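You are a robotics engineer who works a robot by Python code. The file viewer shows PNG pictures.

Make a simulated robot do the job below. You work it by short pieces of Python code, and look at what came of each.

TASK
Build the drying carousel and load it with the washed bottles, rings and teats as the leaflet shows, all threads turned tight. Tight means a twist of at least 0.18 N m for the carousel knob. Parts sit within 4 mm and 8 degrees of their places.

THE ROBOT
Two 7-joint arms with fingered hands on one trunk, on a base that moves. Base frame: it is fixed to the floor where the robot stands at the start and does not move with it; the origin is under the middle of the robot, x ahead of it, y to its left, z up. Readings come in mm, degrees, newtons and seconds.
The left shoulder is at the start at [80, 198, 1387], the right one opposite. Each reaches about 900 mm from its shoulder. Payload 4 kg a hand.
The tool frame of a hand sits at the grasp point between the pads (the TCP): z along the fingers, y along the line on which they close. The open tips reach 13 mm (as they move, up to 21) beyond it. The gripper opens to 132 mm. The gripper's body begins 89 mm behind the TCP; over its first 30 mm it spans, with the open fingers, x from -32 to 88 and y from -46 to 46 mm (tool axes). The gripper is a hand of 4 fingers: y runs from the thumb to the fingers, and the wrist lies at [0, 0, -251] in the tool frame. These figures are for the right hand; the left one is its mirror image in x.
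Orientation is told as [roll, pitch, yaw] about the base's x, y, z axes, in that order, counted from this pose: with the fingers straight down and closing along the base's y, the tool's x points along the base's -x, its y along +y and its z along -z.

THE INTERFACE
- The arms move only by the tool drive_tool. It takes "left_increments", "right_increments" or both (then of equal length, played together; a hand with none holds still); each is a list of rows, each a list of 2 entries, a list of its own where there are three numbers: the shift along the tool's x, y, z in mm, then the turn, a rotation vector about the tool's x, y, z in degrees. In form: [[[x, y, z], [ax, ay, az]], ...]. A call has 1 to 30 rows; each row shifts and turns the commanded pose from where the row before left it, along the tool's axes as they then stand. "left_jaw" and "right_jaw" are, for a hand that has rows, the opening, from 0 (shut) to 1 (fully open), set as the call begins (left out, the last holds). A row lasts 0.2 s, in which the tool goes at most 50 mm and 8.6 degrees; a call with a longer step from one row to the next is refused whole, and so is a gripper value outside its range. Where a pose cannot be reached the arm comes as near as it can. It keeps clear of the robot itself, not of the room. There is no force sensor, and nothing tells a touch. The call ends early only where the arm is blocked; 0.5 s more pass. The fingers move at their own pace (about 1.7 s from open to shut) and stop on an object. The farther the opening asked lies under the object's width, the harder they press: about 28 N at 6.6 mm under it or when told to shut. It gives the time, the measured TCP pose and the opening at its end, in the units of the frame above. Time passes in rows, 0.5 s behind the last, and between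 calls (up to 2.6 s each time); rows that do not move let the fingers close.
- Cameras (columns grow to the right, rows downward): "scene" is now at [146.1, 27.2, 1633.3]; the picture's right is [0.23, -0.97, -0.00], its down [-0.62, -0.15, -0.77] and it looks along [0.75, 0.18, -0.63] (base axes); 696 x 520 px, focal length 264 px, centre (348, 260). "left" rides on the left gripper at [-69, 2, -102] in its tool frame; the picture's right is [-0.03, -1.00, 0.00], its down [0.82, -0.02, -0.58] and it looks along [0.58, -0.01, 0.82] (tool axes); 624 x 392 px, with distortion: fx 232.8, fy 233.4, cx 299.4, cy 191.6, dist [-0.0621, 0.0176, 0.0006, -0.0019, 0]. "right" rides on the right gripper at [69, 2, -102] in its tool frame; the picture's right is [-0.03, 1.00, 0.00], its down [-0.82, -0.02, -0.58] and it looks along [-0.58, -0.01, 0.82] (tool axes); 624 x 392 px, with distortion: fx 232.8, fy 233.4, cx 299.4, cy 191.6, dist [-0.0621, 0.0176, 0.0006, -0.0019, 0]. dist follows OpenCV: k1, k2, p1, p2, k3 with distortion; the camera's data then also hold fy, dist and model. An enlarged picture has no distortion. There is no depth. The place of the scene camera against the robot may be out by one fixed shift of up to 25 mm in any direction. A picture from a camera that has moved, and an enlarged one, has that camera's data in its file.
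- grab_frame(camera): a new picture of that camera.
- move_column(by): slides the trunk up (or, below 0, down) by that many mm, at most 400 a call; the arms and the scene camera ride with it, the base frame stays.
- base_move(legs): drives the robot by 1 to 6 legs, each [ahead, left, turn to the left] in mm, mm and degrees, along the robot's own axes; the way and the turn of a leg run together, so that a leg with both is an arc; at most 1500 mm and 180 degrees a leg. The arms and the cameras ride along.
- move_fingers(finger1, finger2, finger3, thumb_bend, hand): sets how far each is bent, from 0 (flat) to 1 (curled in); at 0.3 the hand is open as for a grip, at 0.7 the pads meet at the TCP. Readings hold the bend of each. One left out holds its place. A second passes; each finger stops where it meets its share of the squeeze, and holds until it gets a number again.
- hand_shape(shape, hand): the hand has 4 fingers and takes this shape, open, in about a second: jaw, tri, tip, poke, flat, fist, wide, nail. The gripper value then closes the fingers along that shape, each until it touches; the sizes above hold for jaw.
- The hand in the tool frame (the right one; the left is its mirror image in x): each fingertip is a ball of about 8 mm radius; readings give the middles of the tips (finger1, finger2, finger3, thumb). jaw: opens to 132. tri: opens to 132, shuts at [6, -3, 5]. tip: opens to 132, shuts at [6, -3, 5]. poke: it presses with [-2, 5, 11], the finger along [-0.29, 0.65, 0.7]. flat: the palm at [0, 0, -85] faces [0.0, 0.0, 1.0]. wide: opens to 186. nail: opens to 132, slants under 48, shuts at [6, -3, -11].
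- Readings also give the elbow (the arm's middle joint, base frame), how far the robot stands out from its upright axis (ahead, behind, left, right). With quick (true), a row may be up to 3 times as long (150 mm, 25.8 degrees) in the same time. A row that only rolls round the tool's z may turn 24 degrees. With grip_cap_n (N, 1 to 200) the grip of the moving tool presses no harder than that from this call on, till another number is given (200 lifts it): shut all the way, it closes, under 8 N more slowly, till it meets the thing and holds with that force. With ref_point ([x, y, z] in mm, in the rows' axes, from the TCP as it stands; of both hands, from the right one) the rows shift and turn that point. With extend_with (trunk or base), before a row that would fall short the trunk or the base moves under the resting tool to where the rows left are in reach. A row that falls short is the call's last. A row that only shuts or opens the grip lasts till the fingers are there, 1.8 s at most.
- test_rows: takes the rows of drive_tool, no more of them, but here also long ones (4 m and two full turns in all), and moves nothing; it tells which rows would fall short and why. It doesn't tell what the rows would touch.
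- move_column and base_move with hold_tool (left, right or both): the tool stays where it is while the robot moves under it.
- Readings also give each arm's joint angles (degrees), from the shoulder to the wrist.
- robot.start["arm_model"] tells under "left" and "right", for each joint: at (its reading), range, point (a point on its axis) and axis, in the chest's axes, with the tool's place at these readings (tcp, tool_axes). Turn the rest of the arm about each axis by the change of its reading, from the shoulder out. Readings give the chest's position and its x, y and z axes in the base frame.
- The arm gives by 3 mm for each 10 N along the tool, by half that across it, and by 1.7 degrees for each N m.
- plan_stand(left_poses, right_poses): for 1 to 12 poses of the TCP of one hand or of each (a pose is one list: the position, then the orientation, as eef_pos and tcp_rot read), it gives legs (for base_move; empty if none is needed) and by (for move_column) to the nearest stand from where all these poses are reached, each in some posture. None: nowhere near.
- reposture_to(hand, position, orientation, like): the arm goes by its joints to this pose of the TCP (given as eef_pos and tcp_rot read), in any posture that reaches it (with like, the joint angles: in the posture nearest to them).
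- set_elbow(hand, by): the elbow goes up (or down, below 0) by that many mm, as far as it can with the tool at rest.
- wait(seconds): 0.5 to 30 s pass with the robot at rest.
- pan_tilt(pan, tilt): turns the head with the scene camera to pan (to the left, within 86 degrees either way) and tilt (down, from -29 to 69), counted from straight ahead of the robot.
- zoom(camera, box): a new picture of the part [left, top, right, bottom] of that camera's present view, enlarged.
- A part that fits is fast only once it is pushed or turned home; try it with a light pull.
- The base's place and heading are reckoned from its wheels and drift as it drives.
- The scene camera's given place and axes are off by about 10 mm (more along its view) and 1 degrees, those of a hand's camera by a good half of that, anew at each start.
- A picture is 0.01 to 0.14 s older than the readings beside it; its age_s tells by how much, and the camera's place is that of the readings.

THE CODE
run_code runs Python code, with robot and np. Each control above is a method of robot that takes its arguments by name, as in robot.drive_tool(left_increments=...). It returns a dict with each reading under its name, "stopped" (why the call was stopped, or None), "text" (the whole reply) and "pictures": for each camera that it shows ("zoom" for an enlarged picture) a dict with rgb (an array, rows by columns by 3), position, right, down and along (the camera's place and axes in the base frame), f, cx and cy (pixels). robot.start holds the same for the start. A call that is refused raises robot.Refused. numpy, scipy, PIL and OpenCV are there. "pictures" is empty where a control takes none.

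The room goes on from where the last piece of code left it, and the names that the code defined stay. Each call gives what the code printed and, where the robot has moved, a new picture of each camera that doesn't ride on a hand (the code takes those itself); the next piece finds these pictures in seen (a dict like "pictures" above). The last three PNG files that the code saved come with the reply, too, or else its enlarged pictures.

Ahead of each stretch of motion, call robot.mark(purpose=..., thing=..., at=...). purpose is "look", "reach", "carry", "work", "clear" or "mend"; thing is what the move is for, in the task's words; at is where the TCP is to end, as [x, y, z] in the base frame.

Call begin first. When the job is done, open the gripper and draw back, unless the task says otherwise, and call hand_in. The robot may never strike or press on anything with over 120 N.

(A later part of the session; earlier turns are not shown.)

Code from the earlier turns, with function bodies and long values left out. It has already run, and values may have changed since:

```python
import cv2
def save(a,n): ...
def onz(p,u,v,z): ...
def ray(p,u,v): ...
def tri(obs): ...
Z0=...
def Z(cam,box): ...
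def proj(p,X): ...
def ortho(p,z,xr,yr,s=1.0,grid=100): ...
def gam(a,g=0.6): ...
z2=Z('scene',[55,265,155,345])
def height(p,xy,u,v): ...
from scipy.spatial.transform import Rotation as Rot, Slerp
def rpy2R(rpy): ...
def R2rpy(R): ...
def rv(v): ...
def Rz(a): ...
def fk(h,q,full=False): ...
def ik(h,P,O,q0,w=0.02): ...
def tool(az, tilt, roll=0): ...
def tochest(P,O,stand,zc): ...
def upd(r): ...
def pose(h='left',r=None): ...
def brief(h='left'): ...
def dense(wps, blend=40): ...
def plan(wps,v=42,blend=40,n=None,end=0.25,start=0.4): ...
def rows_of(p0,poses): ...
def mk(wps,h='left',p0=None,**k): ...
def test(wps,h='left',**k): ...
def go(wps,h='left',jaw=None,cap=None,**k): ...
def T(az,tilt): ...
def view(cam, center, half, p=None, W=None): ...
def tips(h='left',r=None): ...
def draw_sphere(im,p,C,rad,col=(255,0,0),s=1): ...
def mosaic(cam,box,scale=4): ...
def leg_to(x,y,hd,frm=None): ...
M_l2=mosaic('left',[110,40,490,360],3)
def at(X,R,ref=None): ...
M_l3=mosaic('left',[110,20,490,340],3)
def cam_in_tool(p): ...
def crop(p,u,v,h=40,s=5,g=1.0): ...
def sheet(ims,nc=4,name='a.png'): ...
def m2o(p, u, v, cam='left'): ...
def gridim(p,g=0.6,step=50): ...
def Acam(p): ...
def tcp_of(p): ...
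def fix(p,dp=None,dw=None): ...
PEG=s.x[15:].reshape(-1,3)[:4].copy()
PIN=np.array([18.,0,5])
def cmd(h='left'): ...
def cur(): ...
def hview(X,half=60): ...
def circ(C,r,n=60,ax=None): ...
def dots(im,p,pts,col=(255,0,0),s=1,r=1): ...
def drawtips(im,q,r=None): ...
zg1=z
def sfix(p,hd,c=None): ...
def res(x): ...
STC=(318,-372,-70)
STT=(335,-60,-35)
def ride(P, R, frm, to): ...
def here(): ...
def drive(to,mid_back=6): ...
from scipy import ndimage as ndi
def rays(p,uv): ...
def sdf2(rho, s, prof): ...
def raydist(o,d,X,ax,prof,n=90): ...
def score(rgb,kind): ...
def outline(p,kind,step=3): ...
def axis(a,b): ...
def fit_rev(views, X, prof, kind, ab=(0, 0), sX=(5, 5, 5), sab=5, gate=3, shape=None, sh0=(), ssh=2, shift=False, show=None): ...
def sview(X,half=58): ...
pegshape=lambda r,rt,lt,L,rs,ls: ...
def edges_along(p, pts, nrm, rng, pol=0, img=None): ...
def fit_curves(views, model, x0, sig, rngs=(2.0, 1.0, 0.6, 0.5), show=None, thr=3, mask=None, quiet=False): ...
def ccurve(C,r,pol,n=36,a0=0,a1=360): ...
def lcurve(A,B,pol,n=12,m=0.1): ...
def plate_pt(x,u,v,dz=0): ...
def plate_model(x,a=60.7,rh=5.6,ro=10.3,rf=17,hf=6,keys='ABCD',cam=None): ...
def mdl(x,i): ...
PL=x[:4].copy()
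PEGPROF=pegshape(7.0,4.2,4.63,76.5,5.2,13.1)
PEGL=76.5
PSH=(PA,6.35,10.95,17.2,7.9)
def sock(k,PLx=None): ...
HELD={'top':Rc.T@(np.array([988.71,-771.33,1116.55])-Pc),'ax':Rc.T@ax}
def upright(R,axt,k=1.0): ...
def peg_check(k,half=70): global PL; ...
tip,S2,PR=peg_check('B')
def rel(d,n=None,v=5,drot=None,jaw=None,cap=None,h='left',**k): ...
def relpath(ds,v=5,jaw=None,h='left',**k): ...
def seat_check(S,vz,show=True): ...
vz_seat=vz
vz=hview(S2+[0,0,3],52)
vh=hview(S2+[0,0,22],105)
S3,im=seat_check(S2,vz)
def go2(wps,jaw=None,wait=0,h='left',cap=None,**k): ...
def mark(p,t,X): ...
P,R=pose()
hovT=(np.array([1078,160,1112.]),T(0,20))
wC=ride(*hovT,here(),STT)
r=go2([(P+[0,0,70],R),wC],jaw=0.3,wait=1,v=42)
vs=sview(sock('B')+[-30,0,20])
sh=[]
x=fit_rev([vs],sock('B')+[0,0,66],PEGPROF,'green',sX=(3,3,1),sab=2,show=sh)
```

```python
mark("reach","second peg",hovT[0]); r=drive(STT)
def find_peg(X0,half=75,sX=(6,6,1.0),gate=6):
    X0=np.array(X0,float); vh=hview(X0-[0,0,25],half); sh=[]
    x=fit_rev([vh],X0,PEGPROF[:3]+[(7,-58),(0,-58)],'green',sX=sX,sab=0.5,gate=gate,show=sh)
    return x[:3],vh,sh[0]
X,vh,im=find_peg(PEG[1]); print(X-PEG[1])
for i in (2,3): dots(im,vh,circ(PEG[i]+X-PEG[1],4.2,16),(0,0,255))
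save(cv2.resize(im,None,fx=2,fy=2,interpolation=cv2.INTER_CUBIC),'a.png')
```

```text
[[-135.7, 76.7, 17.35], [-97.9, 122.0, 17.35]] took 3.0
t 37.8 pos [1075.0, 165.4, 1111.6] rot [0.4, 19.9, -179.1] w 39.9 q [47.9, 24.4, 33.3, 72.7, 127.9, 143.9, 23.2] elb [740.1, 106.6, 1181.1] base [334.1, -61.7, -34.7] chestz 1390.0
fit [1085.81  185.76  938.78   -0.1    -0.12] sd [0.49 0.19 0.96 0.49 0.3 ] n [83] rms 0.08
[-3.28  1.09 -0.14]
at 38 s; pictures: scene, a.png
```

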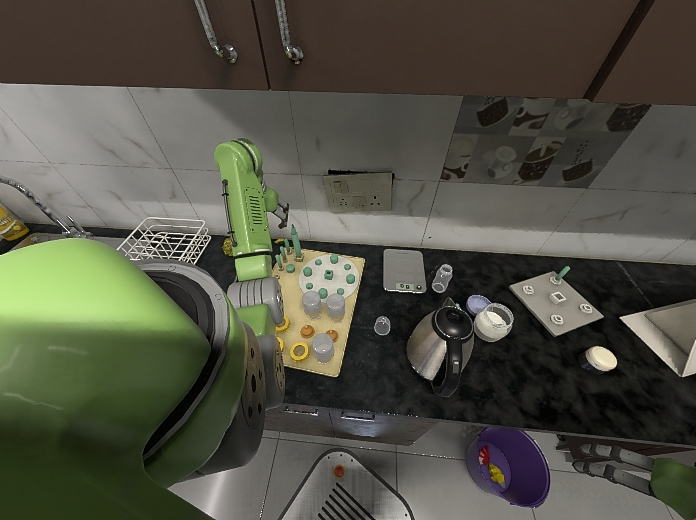

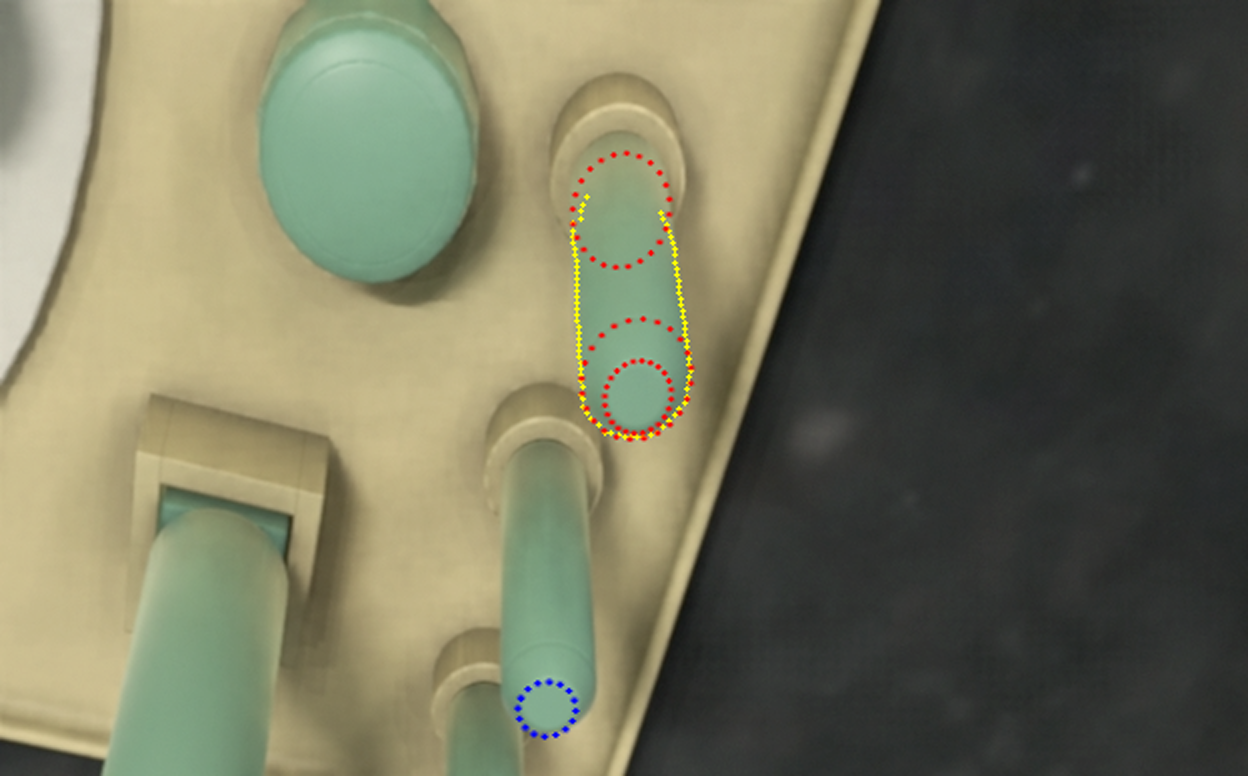

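```python
def approach_peg(X,az,tilt=20,name="peg",up=45,back=6,v=38):
    w=at(X+[0,0,-13],T(az,tilt),[17.3,0,5]); mark("reach",name,w[0])
    P,R=cur(); c=cmd(); u=Rz(az)@[1,0,0]
    r=go2([(w[0]-back*u+[0,0,up],w[1]),w],p0=((P+c)/2,R),v=v,end=0.12)
    return peg_in_gap(X)
def peg_in_gap(X):
    vh=hview(X-[0,0,22],95); sh=[]
    x=fit_rev([vh],X,PEGPROF[:3]+[(7,-58),(0,-58)],'green',sX=(3,3,0.7),sab=0.5,gate=3,show=sh)
    t=vh['R'].T@(x[:3]-vh['P']); a=vh['R'].T@np.array([0,0,1.]); t5=t+a*(5-t[2])/a[2]
    print('top in tool',t,'axis at tip depth',t5); drawtips(sh[0],vh); save(cv2.resize(sh[0],None,fx=1.5,fy=1.5,interpolation=cv2.INTER_CUBIC),'a.png')
    return x[:3],t5,vh
X,t5,vh=approach_peg(X,0,name="second peg")
```

```text
rows 8 err [1.36 0.74 1.34] [0.09 0.   0.13]
t 39.9 pos [1069.2, 186.5, 925.9] rot [-0.1, 20.0, -179.9] w 39.9 q [50.6, 20.9, 12.5, 72.3, 152.5, 104.5, 42.0] elb [689.4, 102.4, 1113.7] base [334.1, -62.0, -34.8] chestz 1390.9
fit [1087.19  186.65  939.06    0.09    0.08] sd [0.77 0.17 0.61 0.48 0.26] n [144] rms 0.12
top in tool [20.62 -0.64 -5.83] axis at tip depth [16.68 -0.64  5.  ]
at 40 s; pictures: scene, a.png
```

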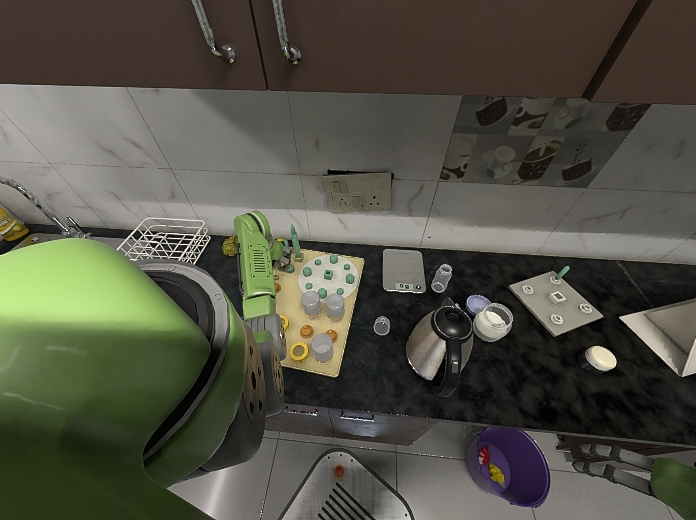

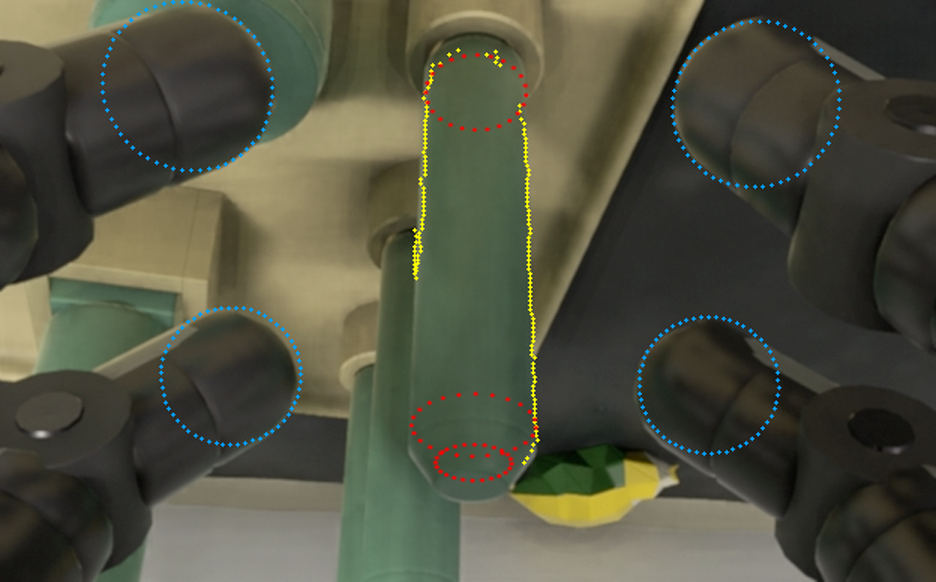

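```python
def sil(p,X,ax,r0,s0,r1,s1,n=14,m=0.08):
    out=[]; d=X+ax*(s0+s1)/2-p['position']; dz=d@ax; dr=d-ax*dz; D=np.linalg.norm(dr); e1=-dr/D; e2=np.cross(ax,e1)
    k=(r1-r0)/(s1-s0); sc=(p['position']-X)@ax; rc=r0+k*(sc-s0); c=rc/D
    if abs(c)>=1: return [lcurve(X+ax*s0+r0*e2*sg,X+ax*s1+r1*e2*sg,0,n,m) for sg in (1,-1)]
    for sg in (1,-1):
        u=c*e1+sg*np.sqrt(1-c*c)*e2; out.append(lcurve(X+ax*s0+r0*u,X+ax*s1+r1*u,0,n,m))
    return out
def arc(p,X,ax,r,s,side,half=70,n=20,pol=0):
    C=X+ax*s; d=C-p['position']; e1=d-ax*(d@ax); e1/=np.linalg.norm(e1); e1=e1*side; e2=np.cross(ax,e1); t=np.radians(np.linspace(-half,half,n))[:,None]
    return (C+r*(np.cos(t)*e1+np.sin(t)*e2),-np.sin(t)*e1+np.cos(t)*e2,pol)
UP=np.array([0,0,1.])
def standing(p,X,lc,rc,r=7.0,ax=UP):
    return sil(p,X,ax,r,-lc+6,r,-6,24)+sil(p,X,ax,r,-4.63,4.2,0,6,.15)+[arc(p,X,ax,4.2,0,1,60,20),arc(p,X,ax,r,-lc,-1,60,20),arc(p,X,ax,rc,-lc,-1,85,24)]
def tool_ray(p,u,v): return p['R'].T@(p['position']-p['P']),p['R'].T@ray(p,u,v)
for p,pts in ((zg1,[(305.5,324),(306,22)]),(vh,[(314.7,320.7),(317,22.5)])):
    print([np.degrees(np.arctan2(tool_ray(p,*q)[1][0],tool_ray(p,*q)[1][2])) for q in pts])
sh=[]; vs_=[zg1,vh,fix(M_l3)]
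def mdl(x,i): return standing(vs_[i],x[3*i:3*i+3],x[9],x[10])
x=fit_curves(vs_,mdl,[*(PEG[0]+[.8,-1,1.2]),*(X+[1,0,1.8]),*PEG[0],62.5,10.5],[2]*6+[.5]*3+[3,1],rngs=(1.5,1,.6,.4),thr=1.5,show=sh)
for i in (0,1):
    t=vs_[i]['R'].T@(x[3*i:3*i+3]-vs_[i]['P']); a=vs_[i]['R'].T@UP; print(t,t+a*(5-t[2])/a[2])
sheet([sh[0],sh[1],sh[2][200:588,300:924]],2)
```

```text
[np.float64(43.033629322927766), np.float64(20.288418901208956)]
[np.float64(42.79250336195167), np.float64(20.33161073329111)]
curves [1047.5   191.95  940.91 1088.05  186.49  941.27 1047.51  192.79  939.26
   65.95    9.49] sd [0.41 0.11 0.24 0.43 0.07 0.27 0.35 0.1  0.31 0.28 0.08] n 376 med 0.59
[22.51 -1.67 -8.08] [17.7  -1.64  5.  ]
[22.18 -0.48 -7.61] [17.6  -0.48  5.  ]
at 40 s; pictures: a.png
```

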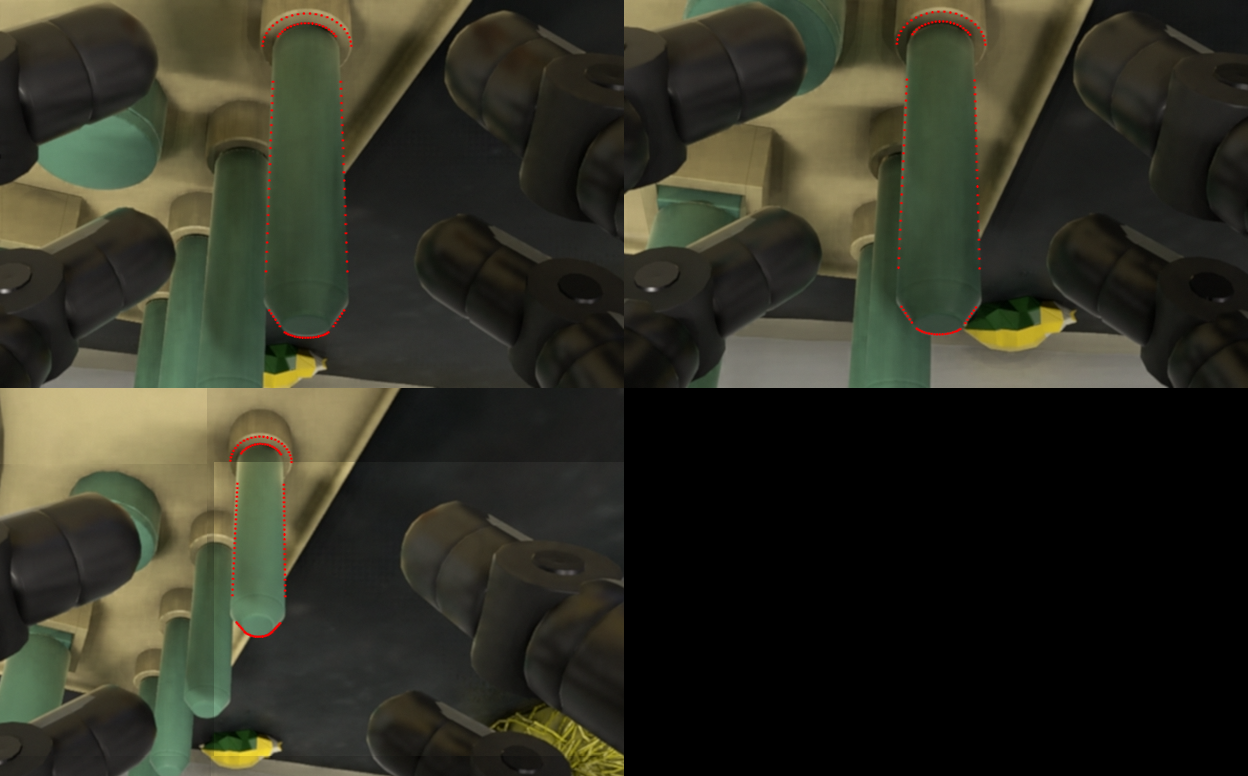

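```python
PEG[:,2]=940.3; LC,RC=65.95,9.49
def pinch(name):
    mark("reach",name,pose()[0]); r=upd(robot.move_fingers(finger2=0.72,finger3=0.72,hand='left')); print(r['left_fingertips'],r['left_bend']); return r
def held_peg(prior=(20.0,0,-8.2)):
    P,R=cur(); vh=hview(P+R@PIN+[0,0,-24],108); P,R=vh['P'],vh['R']; sh=[]
    x=fit_rev([vh],P+R@np.array(prior),PEGPROF,'green',sX=(1.5,1.5,1.5),sab=2.5,gate=4,show=sh)
    ax=axis(*x[3:5]); HELD.update(top=R.T@(x[:3]-P),ax=R.T@ax); HELD['tip']=HELD['top']-PEGL*HELD['ax']; print(HELD)
    return sh[0]
pinch("second peg")
P,R=pose()
hovC=at([1022,-735,1118],T(-48,20)); wT=ride(*hovC,here(),STC); print(wT[0])
mark("carry","second peg",hovC[0])
r=go2([(P+[0,0,60],R),(P+[-12,0,175],R),wT],v=42,start=0.2); print(r['left_fingertips'])
im=held_peg(); save(im,'a.png')
```

```text
[[-18.0, 28.1, 4.8], [18.4, 10.9, 4.6], [18.4, -12.3, 5.0], [-17.4, -27.5, 5.2]] [0.58, 0.68, 0.68, 0.58]
[1100.45   51.31 1116.54]
rows 11 err [-0.95 -0.91  0.16] [-0.09  0.02  0.07]
t 44.0 pos [1099.5, 50.4, 1116.7] rot [0.1, 20.0, 167.3] w 40.7 q [36.8, 27.7, 31.2, 70.7, 129.9, 142.2, 22.3] elb [754.1, 61.9, 1184.7] base [334.1, -62.0, -34.8] chestz 1391.4
[[-18.0, 28.1, 4.8], [18.2, 10.9, 6.3], [18.1, -12.3, 5.9], [-17.4, -27.5, 5.2]]
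fit [1113.87   47.36 1131.14   -0.04    0.22] sd [0.94 0.23 0.48 0.59 0.22] n [206] rms 0.11
{'top': array([20.17, -0.6 , -8.27]), 'ax': array([ 0.34, -0.  , -0.94]), 'tip': array([-5.83, -0.43, 63.67])}
at 44 s; pictures: scene, a.png
```

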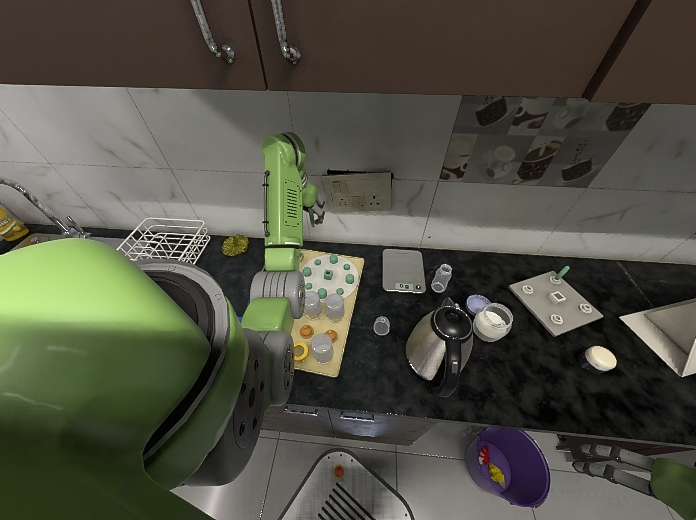

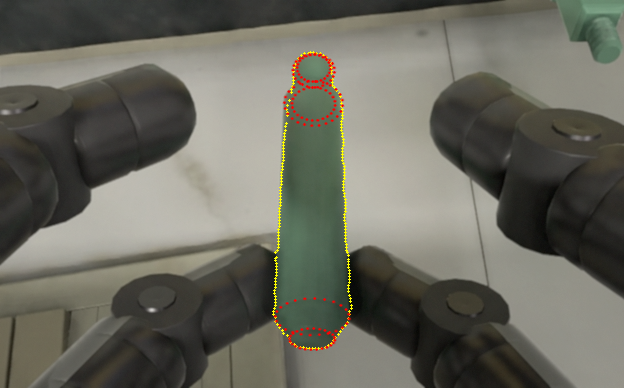

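```python
r=drive(STC)
def coarse(p,curves,rng=10,step=1.0):
    a=cv2.GaussianBlur(p['rgb'].astype(np.float32).mean(-1),(0,0),1.5); gy,gx=np.gradient(a)
    pts=np.vstack([c[0] for c in curves]); tan=np.vstack([c[1] for c in curves]); pol=np.concatenate([np.full(len(c[0]),c[2]) for c in curves])
    uv=proj(p,pts); t=proj(p,pts+.1*tan)-uv; t/=np.linalg.norm(t,axis=1)[:,None]; n=np.stack([-t[:,1],t[:,0]],1); best=(-1,0,0)
    for dx in np.arange(-rng,rng+.1,step):
        for dy in np.arange(-rng,rng+.1,step):
            q=proj(p,pts+[dx,dy,0])-.5; g=ndi.map_coordinates(gx,[q[:,1],q[:,0]],order=1)*n[:,0]+ndi.map_coordinates(gy,[q[:,1],q[:,0]],order=1)*n[:,1]
            g=np.where(pol==0,np.abs(g),g*pol); sc=np.clip(g,-6,6).mean()
            if sc>best[0]: best=(sc,dx,dy)
    return np.array([best[1],best[2],0.]),best[0]
def locate_plate(keys,hkeys):
    global PL
    vs=sview(PL[:3]); sh=[]
    d,sc=coarse(vs,plate_model(PL,*PSH,keys=keys,cam=vs['position']),12); print('coarse',d,sc)
    xs=fit_curves([vs],lambda x,i:plate_model(x,*PSH,keys=keys,cam=vs['position']),PL+[*d,0],[3,3,.05,1.5],rngs=(1.5,1,.6),show=sh)
    PL=xs+[2.1,0.3,0,0.5]
    if hkeys:
        vh=hview(np.mean([sock(k) for k in hkeys],0),110)
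        d,sc=coarse(vh,plate_model(PL,*PSH,keys=hkeys,cam=vh['position']),5,.5); print('coarse',d,sc)
        PL=fit_curves([vh],lambda x,i:plate_model(x,*PSH,keys=hkeys,cam=vh['position']),PL+[*d,0],[3,3,.05,.3],rngs=(1.5,1,.6),show=sh)
    print('scene',xs,'PL',PL); sheet(sh,2)
locate_plate('CD','A')
```

```text
[[97.1, -122.4, -17.6], [135.4, -76.8, -17.6]] took 3.1000000000000014
t 47.1 pos [1022.8, -704.7, 1116.5] rot [-0.1, 20.0, 133.1] w 40.7 q [36.9, 27.7, 31.2, 70.7, 129.9, 142.2, 22.3] elb [741.3, -502.1, 1188.0] base [328.5, -375.2, -68.7] chestz 1390.8
coarse [1. 9. 0.] 5.948076983139502
curves [ 960.98 -757.96  888.8    20.2 ] sd [0.15 0.2  0.05 0.14] n 152 med 0.47
coarse [-5. -5.  0.] 0.0
curves [ 958.08 -762.66  888.8    20.7 ] sd [3.   3.   0.05 0.3 ] n 4 med 0.0
scene [ 960.98 -757.96  888.8    20.2 ] PL [ 958.08 -762.66  888.8    20.7 ]
at 47 s; pictures: scene, a.png
```

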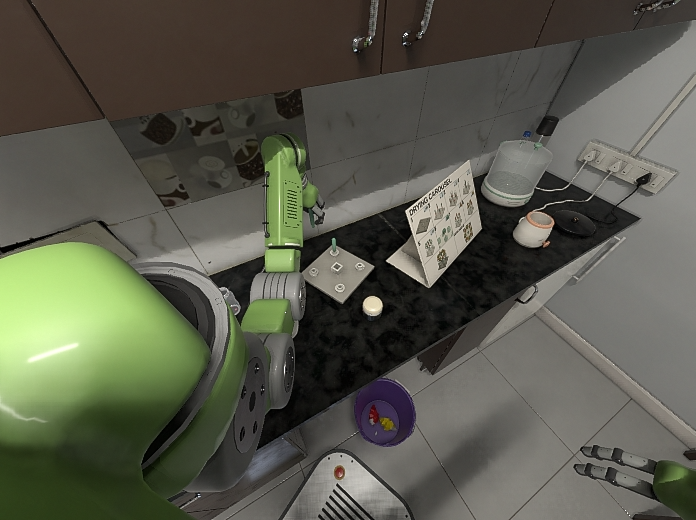

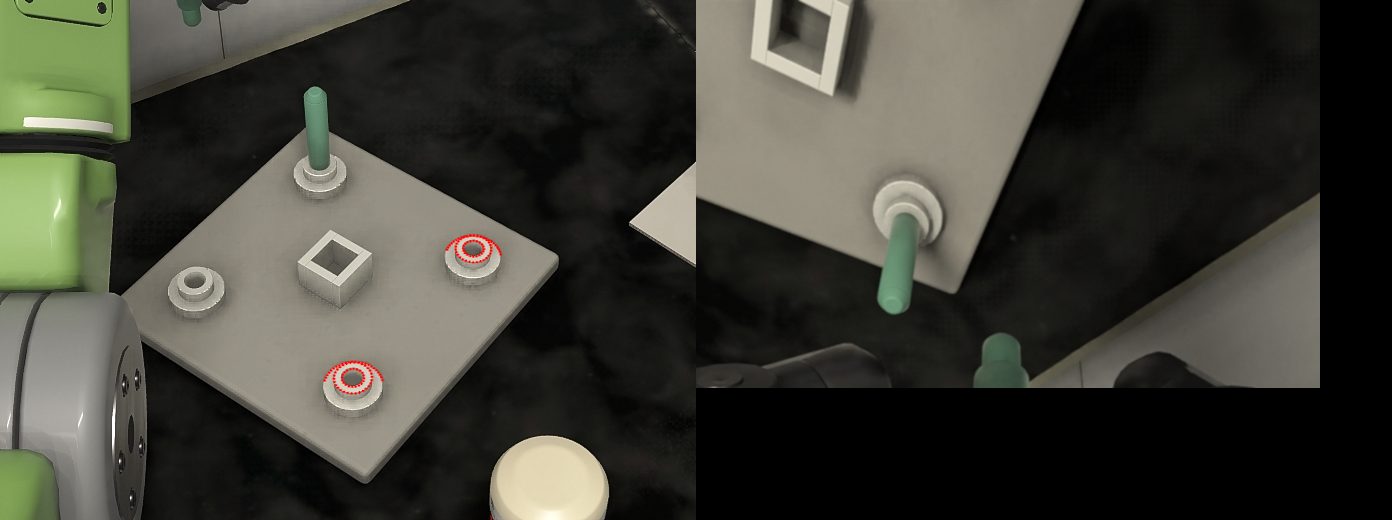

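```python
PL0=np.array([959.45,-766.44,888.8,20.3])
locate_plate('ACD','')
def hover_peg(k,az,name,gap=7):
    Rp=upright(T(az,20),HELD['ax']); w=at(sock(k)+[0,0,gap],Rp,HELD['tip']); mark("carry",name,w[0])
    P,R=cur(); return go2([(w[0]+[0,0,75],Rp),w],p0=((P+cmd())/2,R),v=36,end=0.12)
def peg_check(k):
    P,R=cur(); top=P+R@HELD['top']; ax=R@HELD['ax']; tip=top-PEGL*ax
    vh=hview(tip+[0,0,26],108); vz=hview(tip+[0,0,-3],52); vs=sview(tip)
    P,R=vh['P'],vh['R']; top=P+R@HELD['top']; ax=R@HELD['ax']
    x=fit_rev([vh,vz],top,PEGPROF,'green',ab=np.degrees(np.arctan(ax[:2]/ax[2])),sX=(1,1,1),sab=1.0,gate=2.5)
    ax=axis(*x[3:5]); top=x[:3]; tip=top-PEGL*ax; HELD.update(top=R.T@(top-P),ax=R.T@ax,tip=R.T@(tip-P))
    gm=ndi.binary_dilation(score(vz['rgb'],'green')>0,iterations=6)
    mask=lambda i,uv: ~gm[np.clip(uv[:,1].astype(int),0,gm.shape[0]-1),np.clip(uv[:,0].astype(int),0,gm.shape[1]-1)]
    S=sock(k)
    def mdl(x,i):
        az=np.degrees(np.arctan2(*(x-vz['position'])[1::-1]))
        return [ccurve(x,PSH[1],1,40),ccurve(x,PSH[2],0,60),ccurve(x-[0,0,PSH[4]],PSH[3],-1,40,az-100,az+100)]
    d,sc=coarse(vz,mdl(S,0),5,.5)
    S2=fit_curves([vz],mdl,S+d,[3,3,0.7],rngs=(1.2,.8,.5),mask=mask)
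    print('socket moved',S2-S,'tip-socket',tip-S2,'tilt',x[3:5],'tip in tool',HELD['tip'])
    im=gam(vz['rgb'],.8).copy()
    for pts,_,_ in mdl(S2,0): dots(im,vz,pts,r=0.7)
    dots(im,vz,circ(tip+ax,5.2,30,ax),(0,0,255),r=.8); dots(im,vz,circ([tip[0],tip[1],S2[2]],5.2,30),(255,255,0),r=.8)
    u,v=proj(vs,tip); sheet([im,cv2.resize(cv2.getRectSubPix(vs['rgb'],(156,97),(float(u),float(v))),None,fx=4,fy=4,interpolation=cv2.INTER_CUBIC)],2)
    return tip,S2
hover_peg('A',-48,"second peg"); tip,S2=peg_check('A')
```

```text
coarse [3. 5. 0.] 5.863075602221664
curves [ 960.99 -758.09  888.8    20.13] sd [0.13 0.13 0.05 0.09] n 226 med 0.47
scene [ 960.99 -758.09  888.8    20.13] PL [ 963.09 -757.79  888.8    20.63]
rows 8 err [ 1.38  1.99 -2.66] [ 0.09 -0.13  0.  ]
t 49.5 pos [988.6, -666.1, 955.0] rot [-0.3, 19.9, 131.9] w 40.7 q [38.6, 12.8, 18.9, 82.1, 147.0, 116.1, 34.9] elb [674.8, -454.7, 1105.7] base [328.6, -375.0, -68.7] chestz 1391.2
fit [ 999.61 -677.35  970.58   -0.26    0.05] sd [0.48 0.5  0.53 0.37 0.39] n [188, 139] rms 0.15
curves [ 999.3  -682.2   889.26] sd [0.34 0.41 0.59] n 87 med 1.24
socket moved [ 0.85 -2.48  0.46] tip-socket [0.65 4.79 4.82] tilt [-0.26  0.05] tip in tool [-5.39 -0.62 64.58]
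at 50 s; pictures: scene, a.png
```

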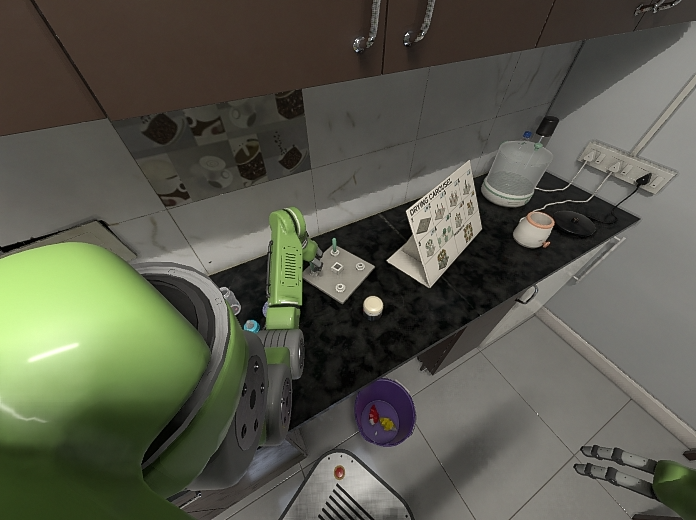

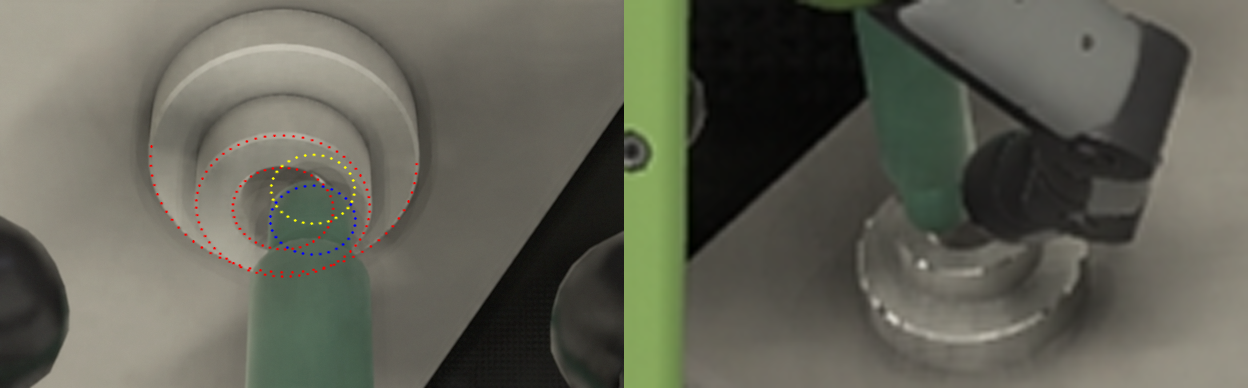

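```python
print(cmd(),cur()[0])
d=S2-tip; PL[:2]+=(S2-sock('A'))[:2]
r=relpath([[d[0],d[1],-1.5]],v=4,start=1,end=.6); print(cmd(),cur()[0])
tip,S2=peg_check('A')
```

```text
[ 987.63 -668.3   957.08] [ 988.27 -665.77  955.81]
rows 2 err [-0.25 -2.31  1.7 ] [ 0.27 -0.01 -0.03]
[ 987.13 -673.08  955.59] [ 987.35 -672.79  954.82]
fit [ 998.86 -684.54  968.1    -0.24   -0.13] sd [0.49 0.51 0.5  0.37 0.38] n [189, 144] rms 0.14
curves [1000.22 -683.11  888.61] sd [0.31 0.31 0.55] n 96 med 0.99
socket moved [ 0.92 -0.91 -0.19] tip-socket [-1.04 -1.27  3.  ] tilt [-0.24 -0.13] tip in tool [-5.3  -0.58 64.89]
at 50 s; pictures: scene, a.png
```

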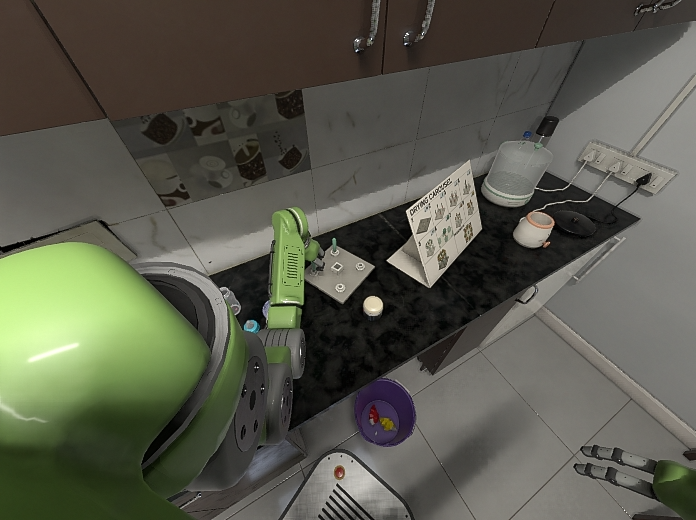

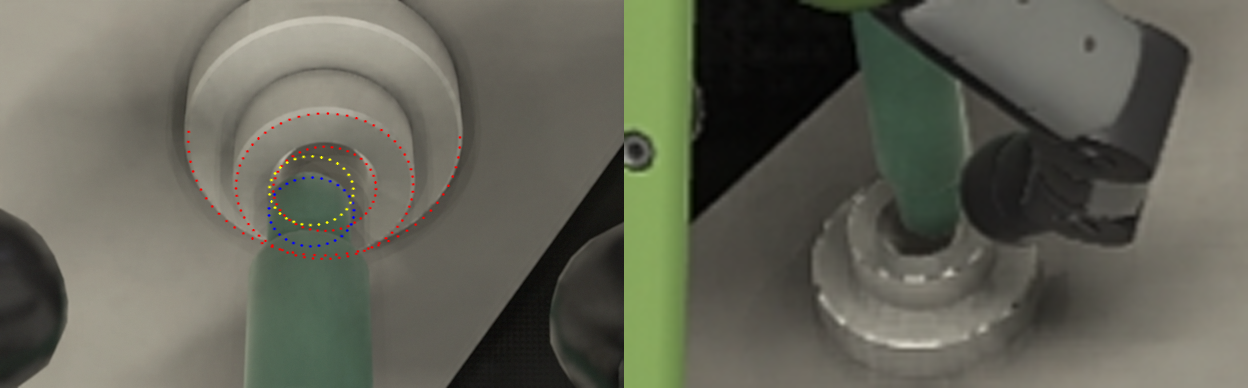

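```python
def wrows(steps,h='left'):
    R=pose(h)[1]; return [[[round(float(v),3) for v in R.T@np.array(s,float)],[0,0,0]] for s in steps]
def insert_peg(tip,S2,name,k=0.9,corr=None):
    d=(S2-tip); g=-d[2]; d=d*k if corr is None else np.array(corr)
    tot=g+10.5+5.5
    steps=[[d[0],d[1],-min(1.5,g/3)],[0,0,-min(2.0,g/2)]]; left=tot+steps[0][2]+steps[1][2]
    steps+=[[0,0,-left*f] for f in (.18,.24,.26,.2,.12)]
    mark("work",name,pose()[0]+[d[0],d[1],-g-10.5])
    r=upd(robot.drive_tool(left_increments=wrows(steps))); brief(); print(r['left_fingertips'],'cmd-meas',cmd()-cur()[0])
    vz=hview(S2+[0,0,3],52); vh=hview(S2+[0,0,28],108)
    x=fit_rev([vh],vh['P']+vh['R']@HELD['top'],PEGPROF,'green',sX=(1,1,3),sab=1.5,gate=3); print('top in tool',vh['R'].T@(x[:3]-vh['P']),'top over socket',x[2]-S2[2])
    S3,im=seat_check(S2,vz); sheet([im,vh['rgb']],2)
insert_peg(tip,S2,"second peg",k=0.85)
```

```text
t 52.0 pos [987.3, -673.7, 939.3] rot [-0.6, 20.1, 132.0] w 40.7 q [37.8, 13.3, 16.8, 80.8, 149.0, 111.5, 37.8] elb [670.4, -454.2, 1099.2] base [328.6, -375.0, -68.6] chestz 1391.3
[[-18.0, 28.1, 4.8], [17.6, 10.2, 5.0], [18.1, -12.3, 5.9], [-17.4, -27.5, 5.2]] cmd-meas [ 0.76  0.57 -2.58]
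fit [ 999.3  -683.66  954.34   -1.35   -1.19] sd [0.55 0.58 0.42 0.59 0.63] n [188] rms 0.11
top in tool [20.94 -0.86 -8.53] top over socket 65.73091484224051
curves [1000.82 -682.54  888.52] sd [0.27 0.27 0.42] n 69 med 0.79
at 52 s; pictures: scene, a.png
```

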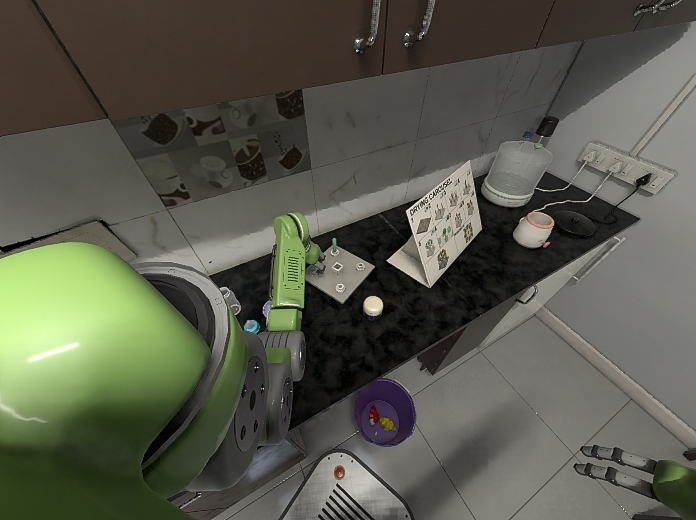

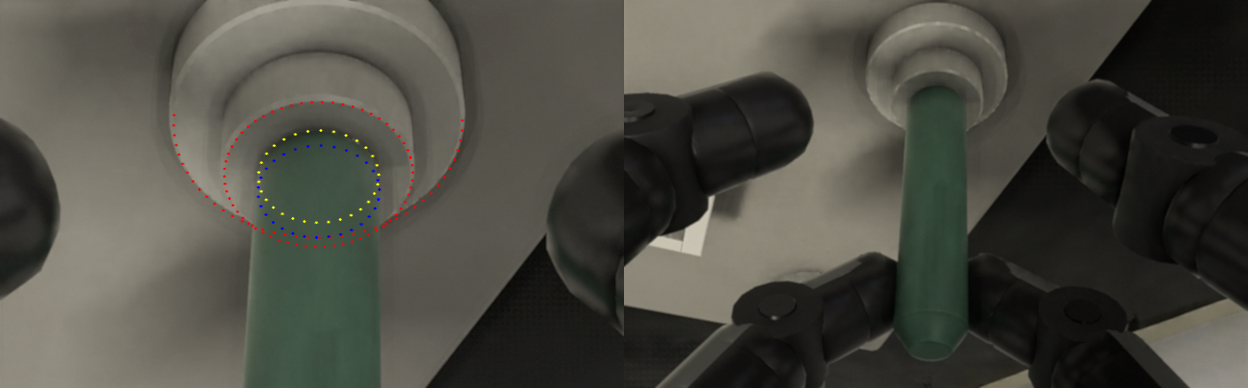

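```python
r=upd(robot.drive_tool(left_increments=wrows([[0.5,0.5,-2.6]]))); brief(); print(r['left_fingertips'],'cmd-meas',cmd()-cur()[0])
vz=hview(S2+[0,0,3],52); vh=hview(S2+[0,0,28],108)
x=fit_rev([vh],vh['P']+vh['R']@HELD['top'],PEGPROF,'green',sX=(1,1,3),sab=1.5,gate=3); print('top in tool',vh['R'].T@(x[:3]-vh['P']),'top over socket',x[2]-S2[2])
S3,im=seat_check(S2,vz); sheet([im,vh['rgb']],2)
```

```text
t 52.5 pos [988.0, -673.1, 938.0] rot [-0.7, 20.3, 131.9] w 40.7 q [37.8, 13.4, 16.6, 80.5, 149.4, 110.8, 38.1] elb [672.7, -458.3, 1099.8] base [328.6, -375.0, -68.7] chestz 1391.3
[[-18.0, 28.1, 4.8], [17.8, 9.5, 4.8], [18.1, -12.3, 5.9], [-17.4, -27.5, 5.2]] cmd-meas [-0.08  1.51 -4.15]
fit [1000.99 -684.65  953.99   -0.69   -0.85] sd [0.55 0.58 0.43 0.61 0.65] n [191] rms 0.14
top in tool [20.82 -1.36 -9.42] top over socket 65.38275507998856
curves [1001.66 -683.78  888.56] sd [0.26 0.27 0.41] n 73 med 0.85
at 53 s; pictures: scene, a.png
```

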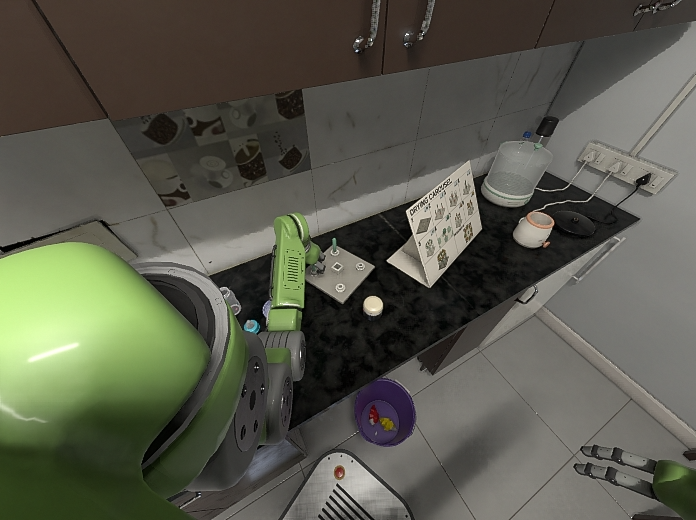

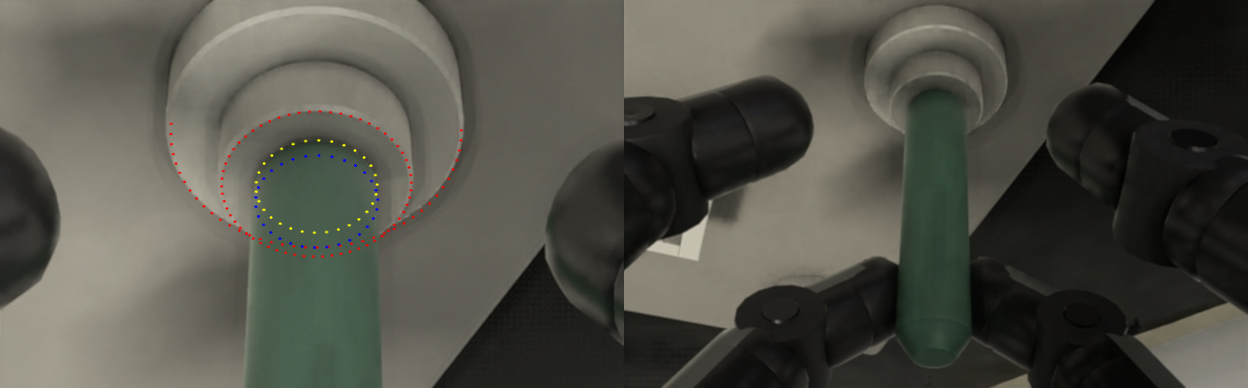

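```python
def pull_test(S2,name,top0=None):
    gap=(cur()[0]-cmd())[2]; mark("work",name,pose()[0])
    r=upd(robot.drive_tool(left_increments=wrows([[0,0,gap*.6+1.5],[0,0,gap*.4+2.8]])))
    vz=hview(S2+[0,0,3],52); vh=hview(S2+[0,0,28],108)
    x=fit_rev([vh],vh['P']+vh['R']@HELD['top'],PEGPROF,'green',sX=(1,1,3),sab=1.5,gate=3); h=x[2]-S2[2]; print('pull: cmd-meas',cmd()-cur()[0],'top over socket',h)
    S3,im=seat_check(S2,vz); sheet([im,vh['rgb']],2,'b.png'); return h
def stand(s):
    # stand in the drifting wheel frame, from where the plate was last seen
    a=np.clip(PL[3]-PL0[3],-3,3)*DR['k']; X=Rz(a)@(np.array([s[0],s[1],0])-[PL0[0],PL0[1],0])+[PL[0],PL[1],0]; return (X[0],X[1],s[2]+a)
def drift(X):
    a=np.clip(PL[3]-PL0[3],-3,3)*DR['k']; return Rz(a)@(np.array(X,float)-[PL0[0],PL0[1],0])+[PL[0],PL[1],0]
DR={'k':0.0}
h=pull_test(S2,"second peg")
def leave(name,hov,jaw,st=STT,up=70):
    P,R=pose(); to=stand(st); wC=ride(drift(hov[0]),hov[1],here(),to); mark("clear",name,wC[0])
    return go2([(P+[0,0,up],R),wC],jaw=jaw,wait=1,v=42)
if h<67.3:
    hovT=(np.array([1085,175,1112.]),T(-15,20)); leave("second peg",hovT,0.27)
    vs=sview(PL[:3]); save(vs['rgb'],'a.png')
```

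```text
fit [1000.45 -683.84  953.57    0.38   -0.85] sd [0.56 0.58 0.44 0.58 0.59] n [187] rms 0.17
pull: cmd-meas [-0.64  1.11  3.24] top over socket 64.95946475469123
curves [ 999.63 -682.75  888.5 ] sd [0.26 0.27 0.42] n 70 med 0.75
rows 9 err [-0.25  1.72 -2.4 ] [-0.06  0.07  0.17]
t 56.4 pos [1082.7, -594.0, 1109.6] rot [0.1, 20.0, 131.5] w 35.7 q [51.3, 28.6, 31.1, 67.9, 135.7, 141.8, 9.2] elb [772.0, -446.2, 1189.4] base [328.6, -375.0, -68.6] chestz 1391.5
at 56 s; pictures: scene, b.png, a.png
```

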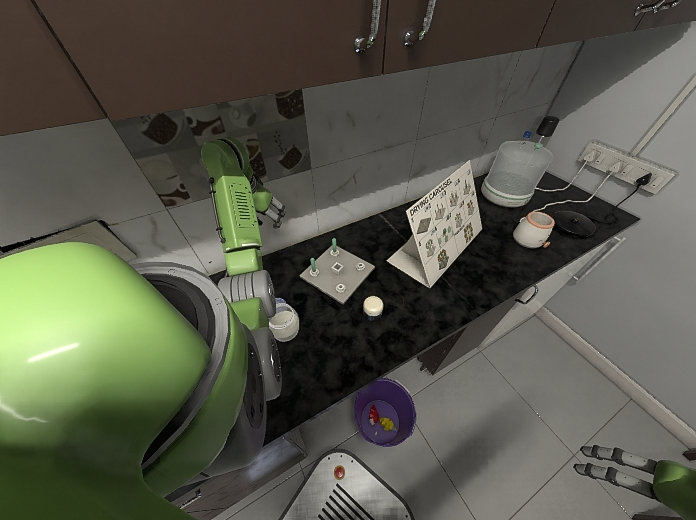

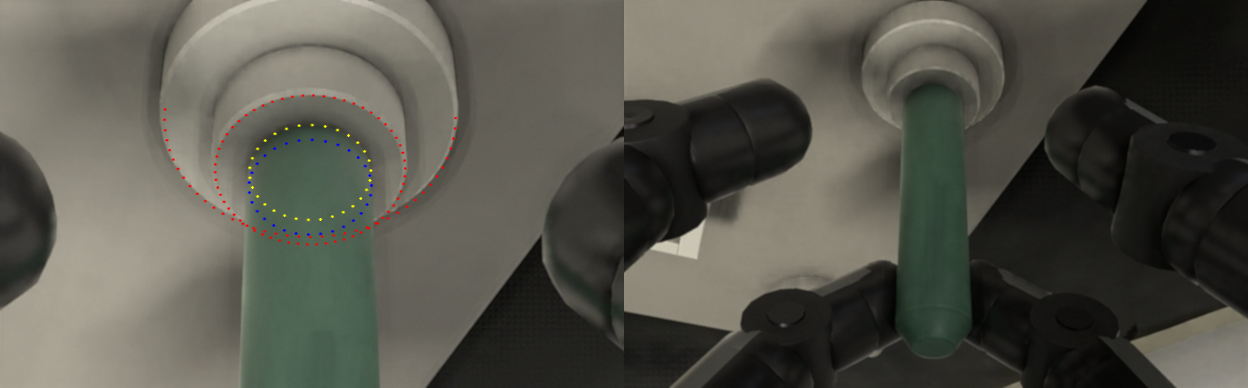

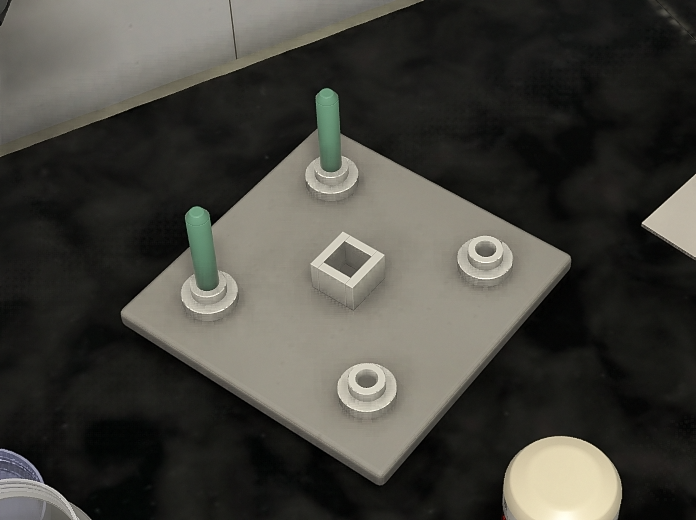

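```python
PL0=np.array([959.47,-766.41,888.8,20.13]); PLS=np.array([963.09,-757.79,888.8,20.63])
def drift(X):
    a=PLS[3]-PL0[3]; return Rz(a)@(np.array(X,float)-[PL0[0],PL0[1],0])+[PLS[0],PLS[1],0]
def stand(s):
    X=drift([s[0],s[1],0]); return (X[0],X[1],s[2]+PLS[3]-PL0[3])
print(stand(STT),stand(STC))
mark("reach","third peg",drift(hovT[0])); r=drive(stand(STT))
def find_peg(X0,half=75,rng=12):
    X0=np.array(X0,float); vh=hview(X0-[0,0,28],half); sh=[]
    d,sc=coarse(vh,standing(vh,X0,LC,RC),rng,0.7); print('coarse',d,sc)
    x=fit_curves([vh],lambda x,i:standing(vh,x,LC,RC),X0+d,[2,2,0.7],rngs=(1.2,.8,.5),thr=1.5,show=sh)
    return x,vh,sh[0]
X,vh,im=find_peg(drift(PEG[2])); OFF=X-PEG[2]; print(OFF,drift(PEG[2])-PEG[2])
vh2=hview(X+[0,-25,20],130)
save(np.hstack([im,vh2['rgb']]),'a.png')
```

```text
(np.float64(332.47926596271066), np.float64(-56.85635755090834), np.float64(-34.5)) (np.float64(318.2025923461124), np.float64(-368.99282865040215), np.float64(-69.5))
[[-140.4, 76.1, 17.05], [-103.1, 122.2, 17.05]] took 3.0
t 59.4 pos [1078.7, 193.1, 1111.2] rot [0.2, 20.2, 165.9] w 35.7 q [51.2, 28.8, 31.1, 67.6, 135.8, 141.8, 8.8] elb [739.1, 137.6, 1190.9] base [331.7, -53.5, -34.2] chestz 1392.2
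coarse [-5.7  2.7  0. ] 4.040799560697562
curves [1120.95  188.85  940.5 ] sd [0.3  0.09 0.59] n 126 med 0.78
[-10.18  12.44   0.2 ] [-4.61 10.08  0.  ]
at 59 s; pictures: scene, a.png
```

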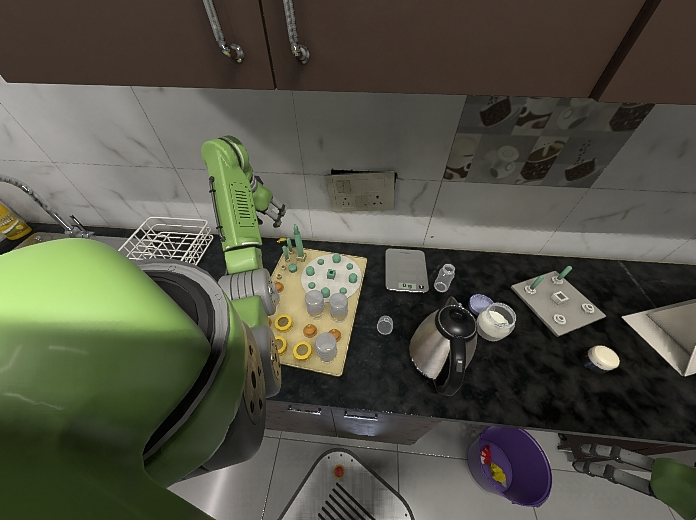

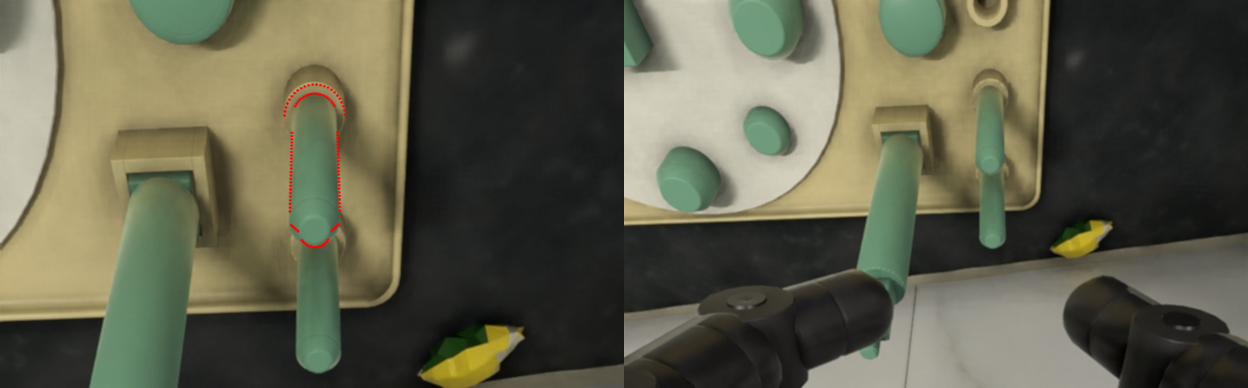

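```python
q=fix(M_l3)
def on_toolx(q,u,v,x):
    o,d=tool_ray(q,u,v); return o+d*(x-o[0])/d[0]
print('distal',on_toolx(q,245,347,-28),on_toolx(q,857,373,-28),on_toolx(q,300,562,8),on_toolx(q,822,571,8))
print('middle',on_toolx(q,22,473,-30),on_toolx(q,965,735,6),on_toolx(q,160,718,6))
q2=fix(M_l2)
print('post top',tri([(q2,697,539),(sfix(Z0,0),345,60),(sfix(z2,0),156,58)]))
print('holder',onz(vh,160,160,877),onz(vh,127,174,877),onz(vh,193,171,877))
print('wall foot',onz(vh2,1200-624,240,862),onz(vh2,960-624,275,862), 'rim',onz(vh,200,312,866))
postshape=lambda r,h:[(0,h),(r,h),(r,-55),(0,-55)]
sh=[]; x=fit_rev([vh2,vh],[1129,134,940],None,'green',shape=postshape,sh0=(12,64),ssh=np.array([1,6]),sab=.3,sX=(4,4,.01),gate=4,show=sh); POST=x[:3]-OFF; print(POST)
sheet(sh,2)
```

```text
distal [-28.    40.14 -16.65] [-28.   -34.49 -19.93] [  8.    41.12 -14.43] [  8.   -40.64 -14.21]
middle [-30.    46.14 -49.  ] [  6.   -47.57 -46.45] [  6.    47.45 -45.68]
post top (array([1130.64,  118.68, 1042.21]), [0.4, 0.3, 0.7])
holder [1121.7  137.6  877. ] [1123.57  125.48  877.  ] [1127.31  147.    877.  ]
wall foot [1247.88  313.44  862.  ] [1241.96  140.7   862.  ] rim [1183.72  130.64  866.  ]
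fit [1132.3   136.57  940.     -0.1     0.02   11.38   58.94] sd [0.41 0.25 0.01 0.27 0.2 ] n [72, 101] rms 0.19
[1142.48  124.13  939.8 ]
at 59 s; pictures: a.png
```

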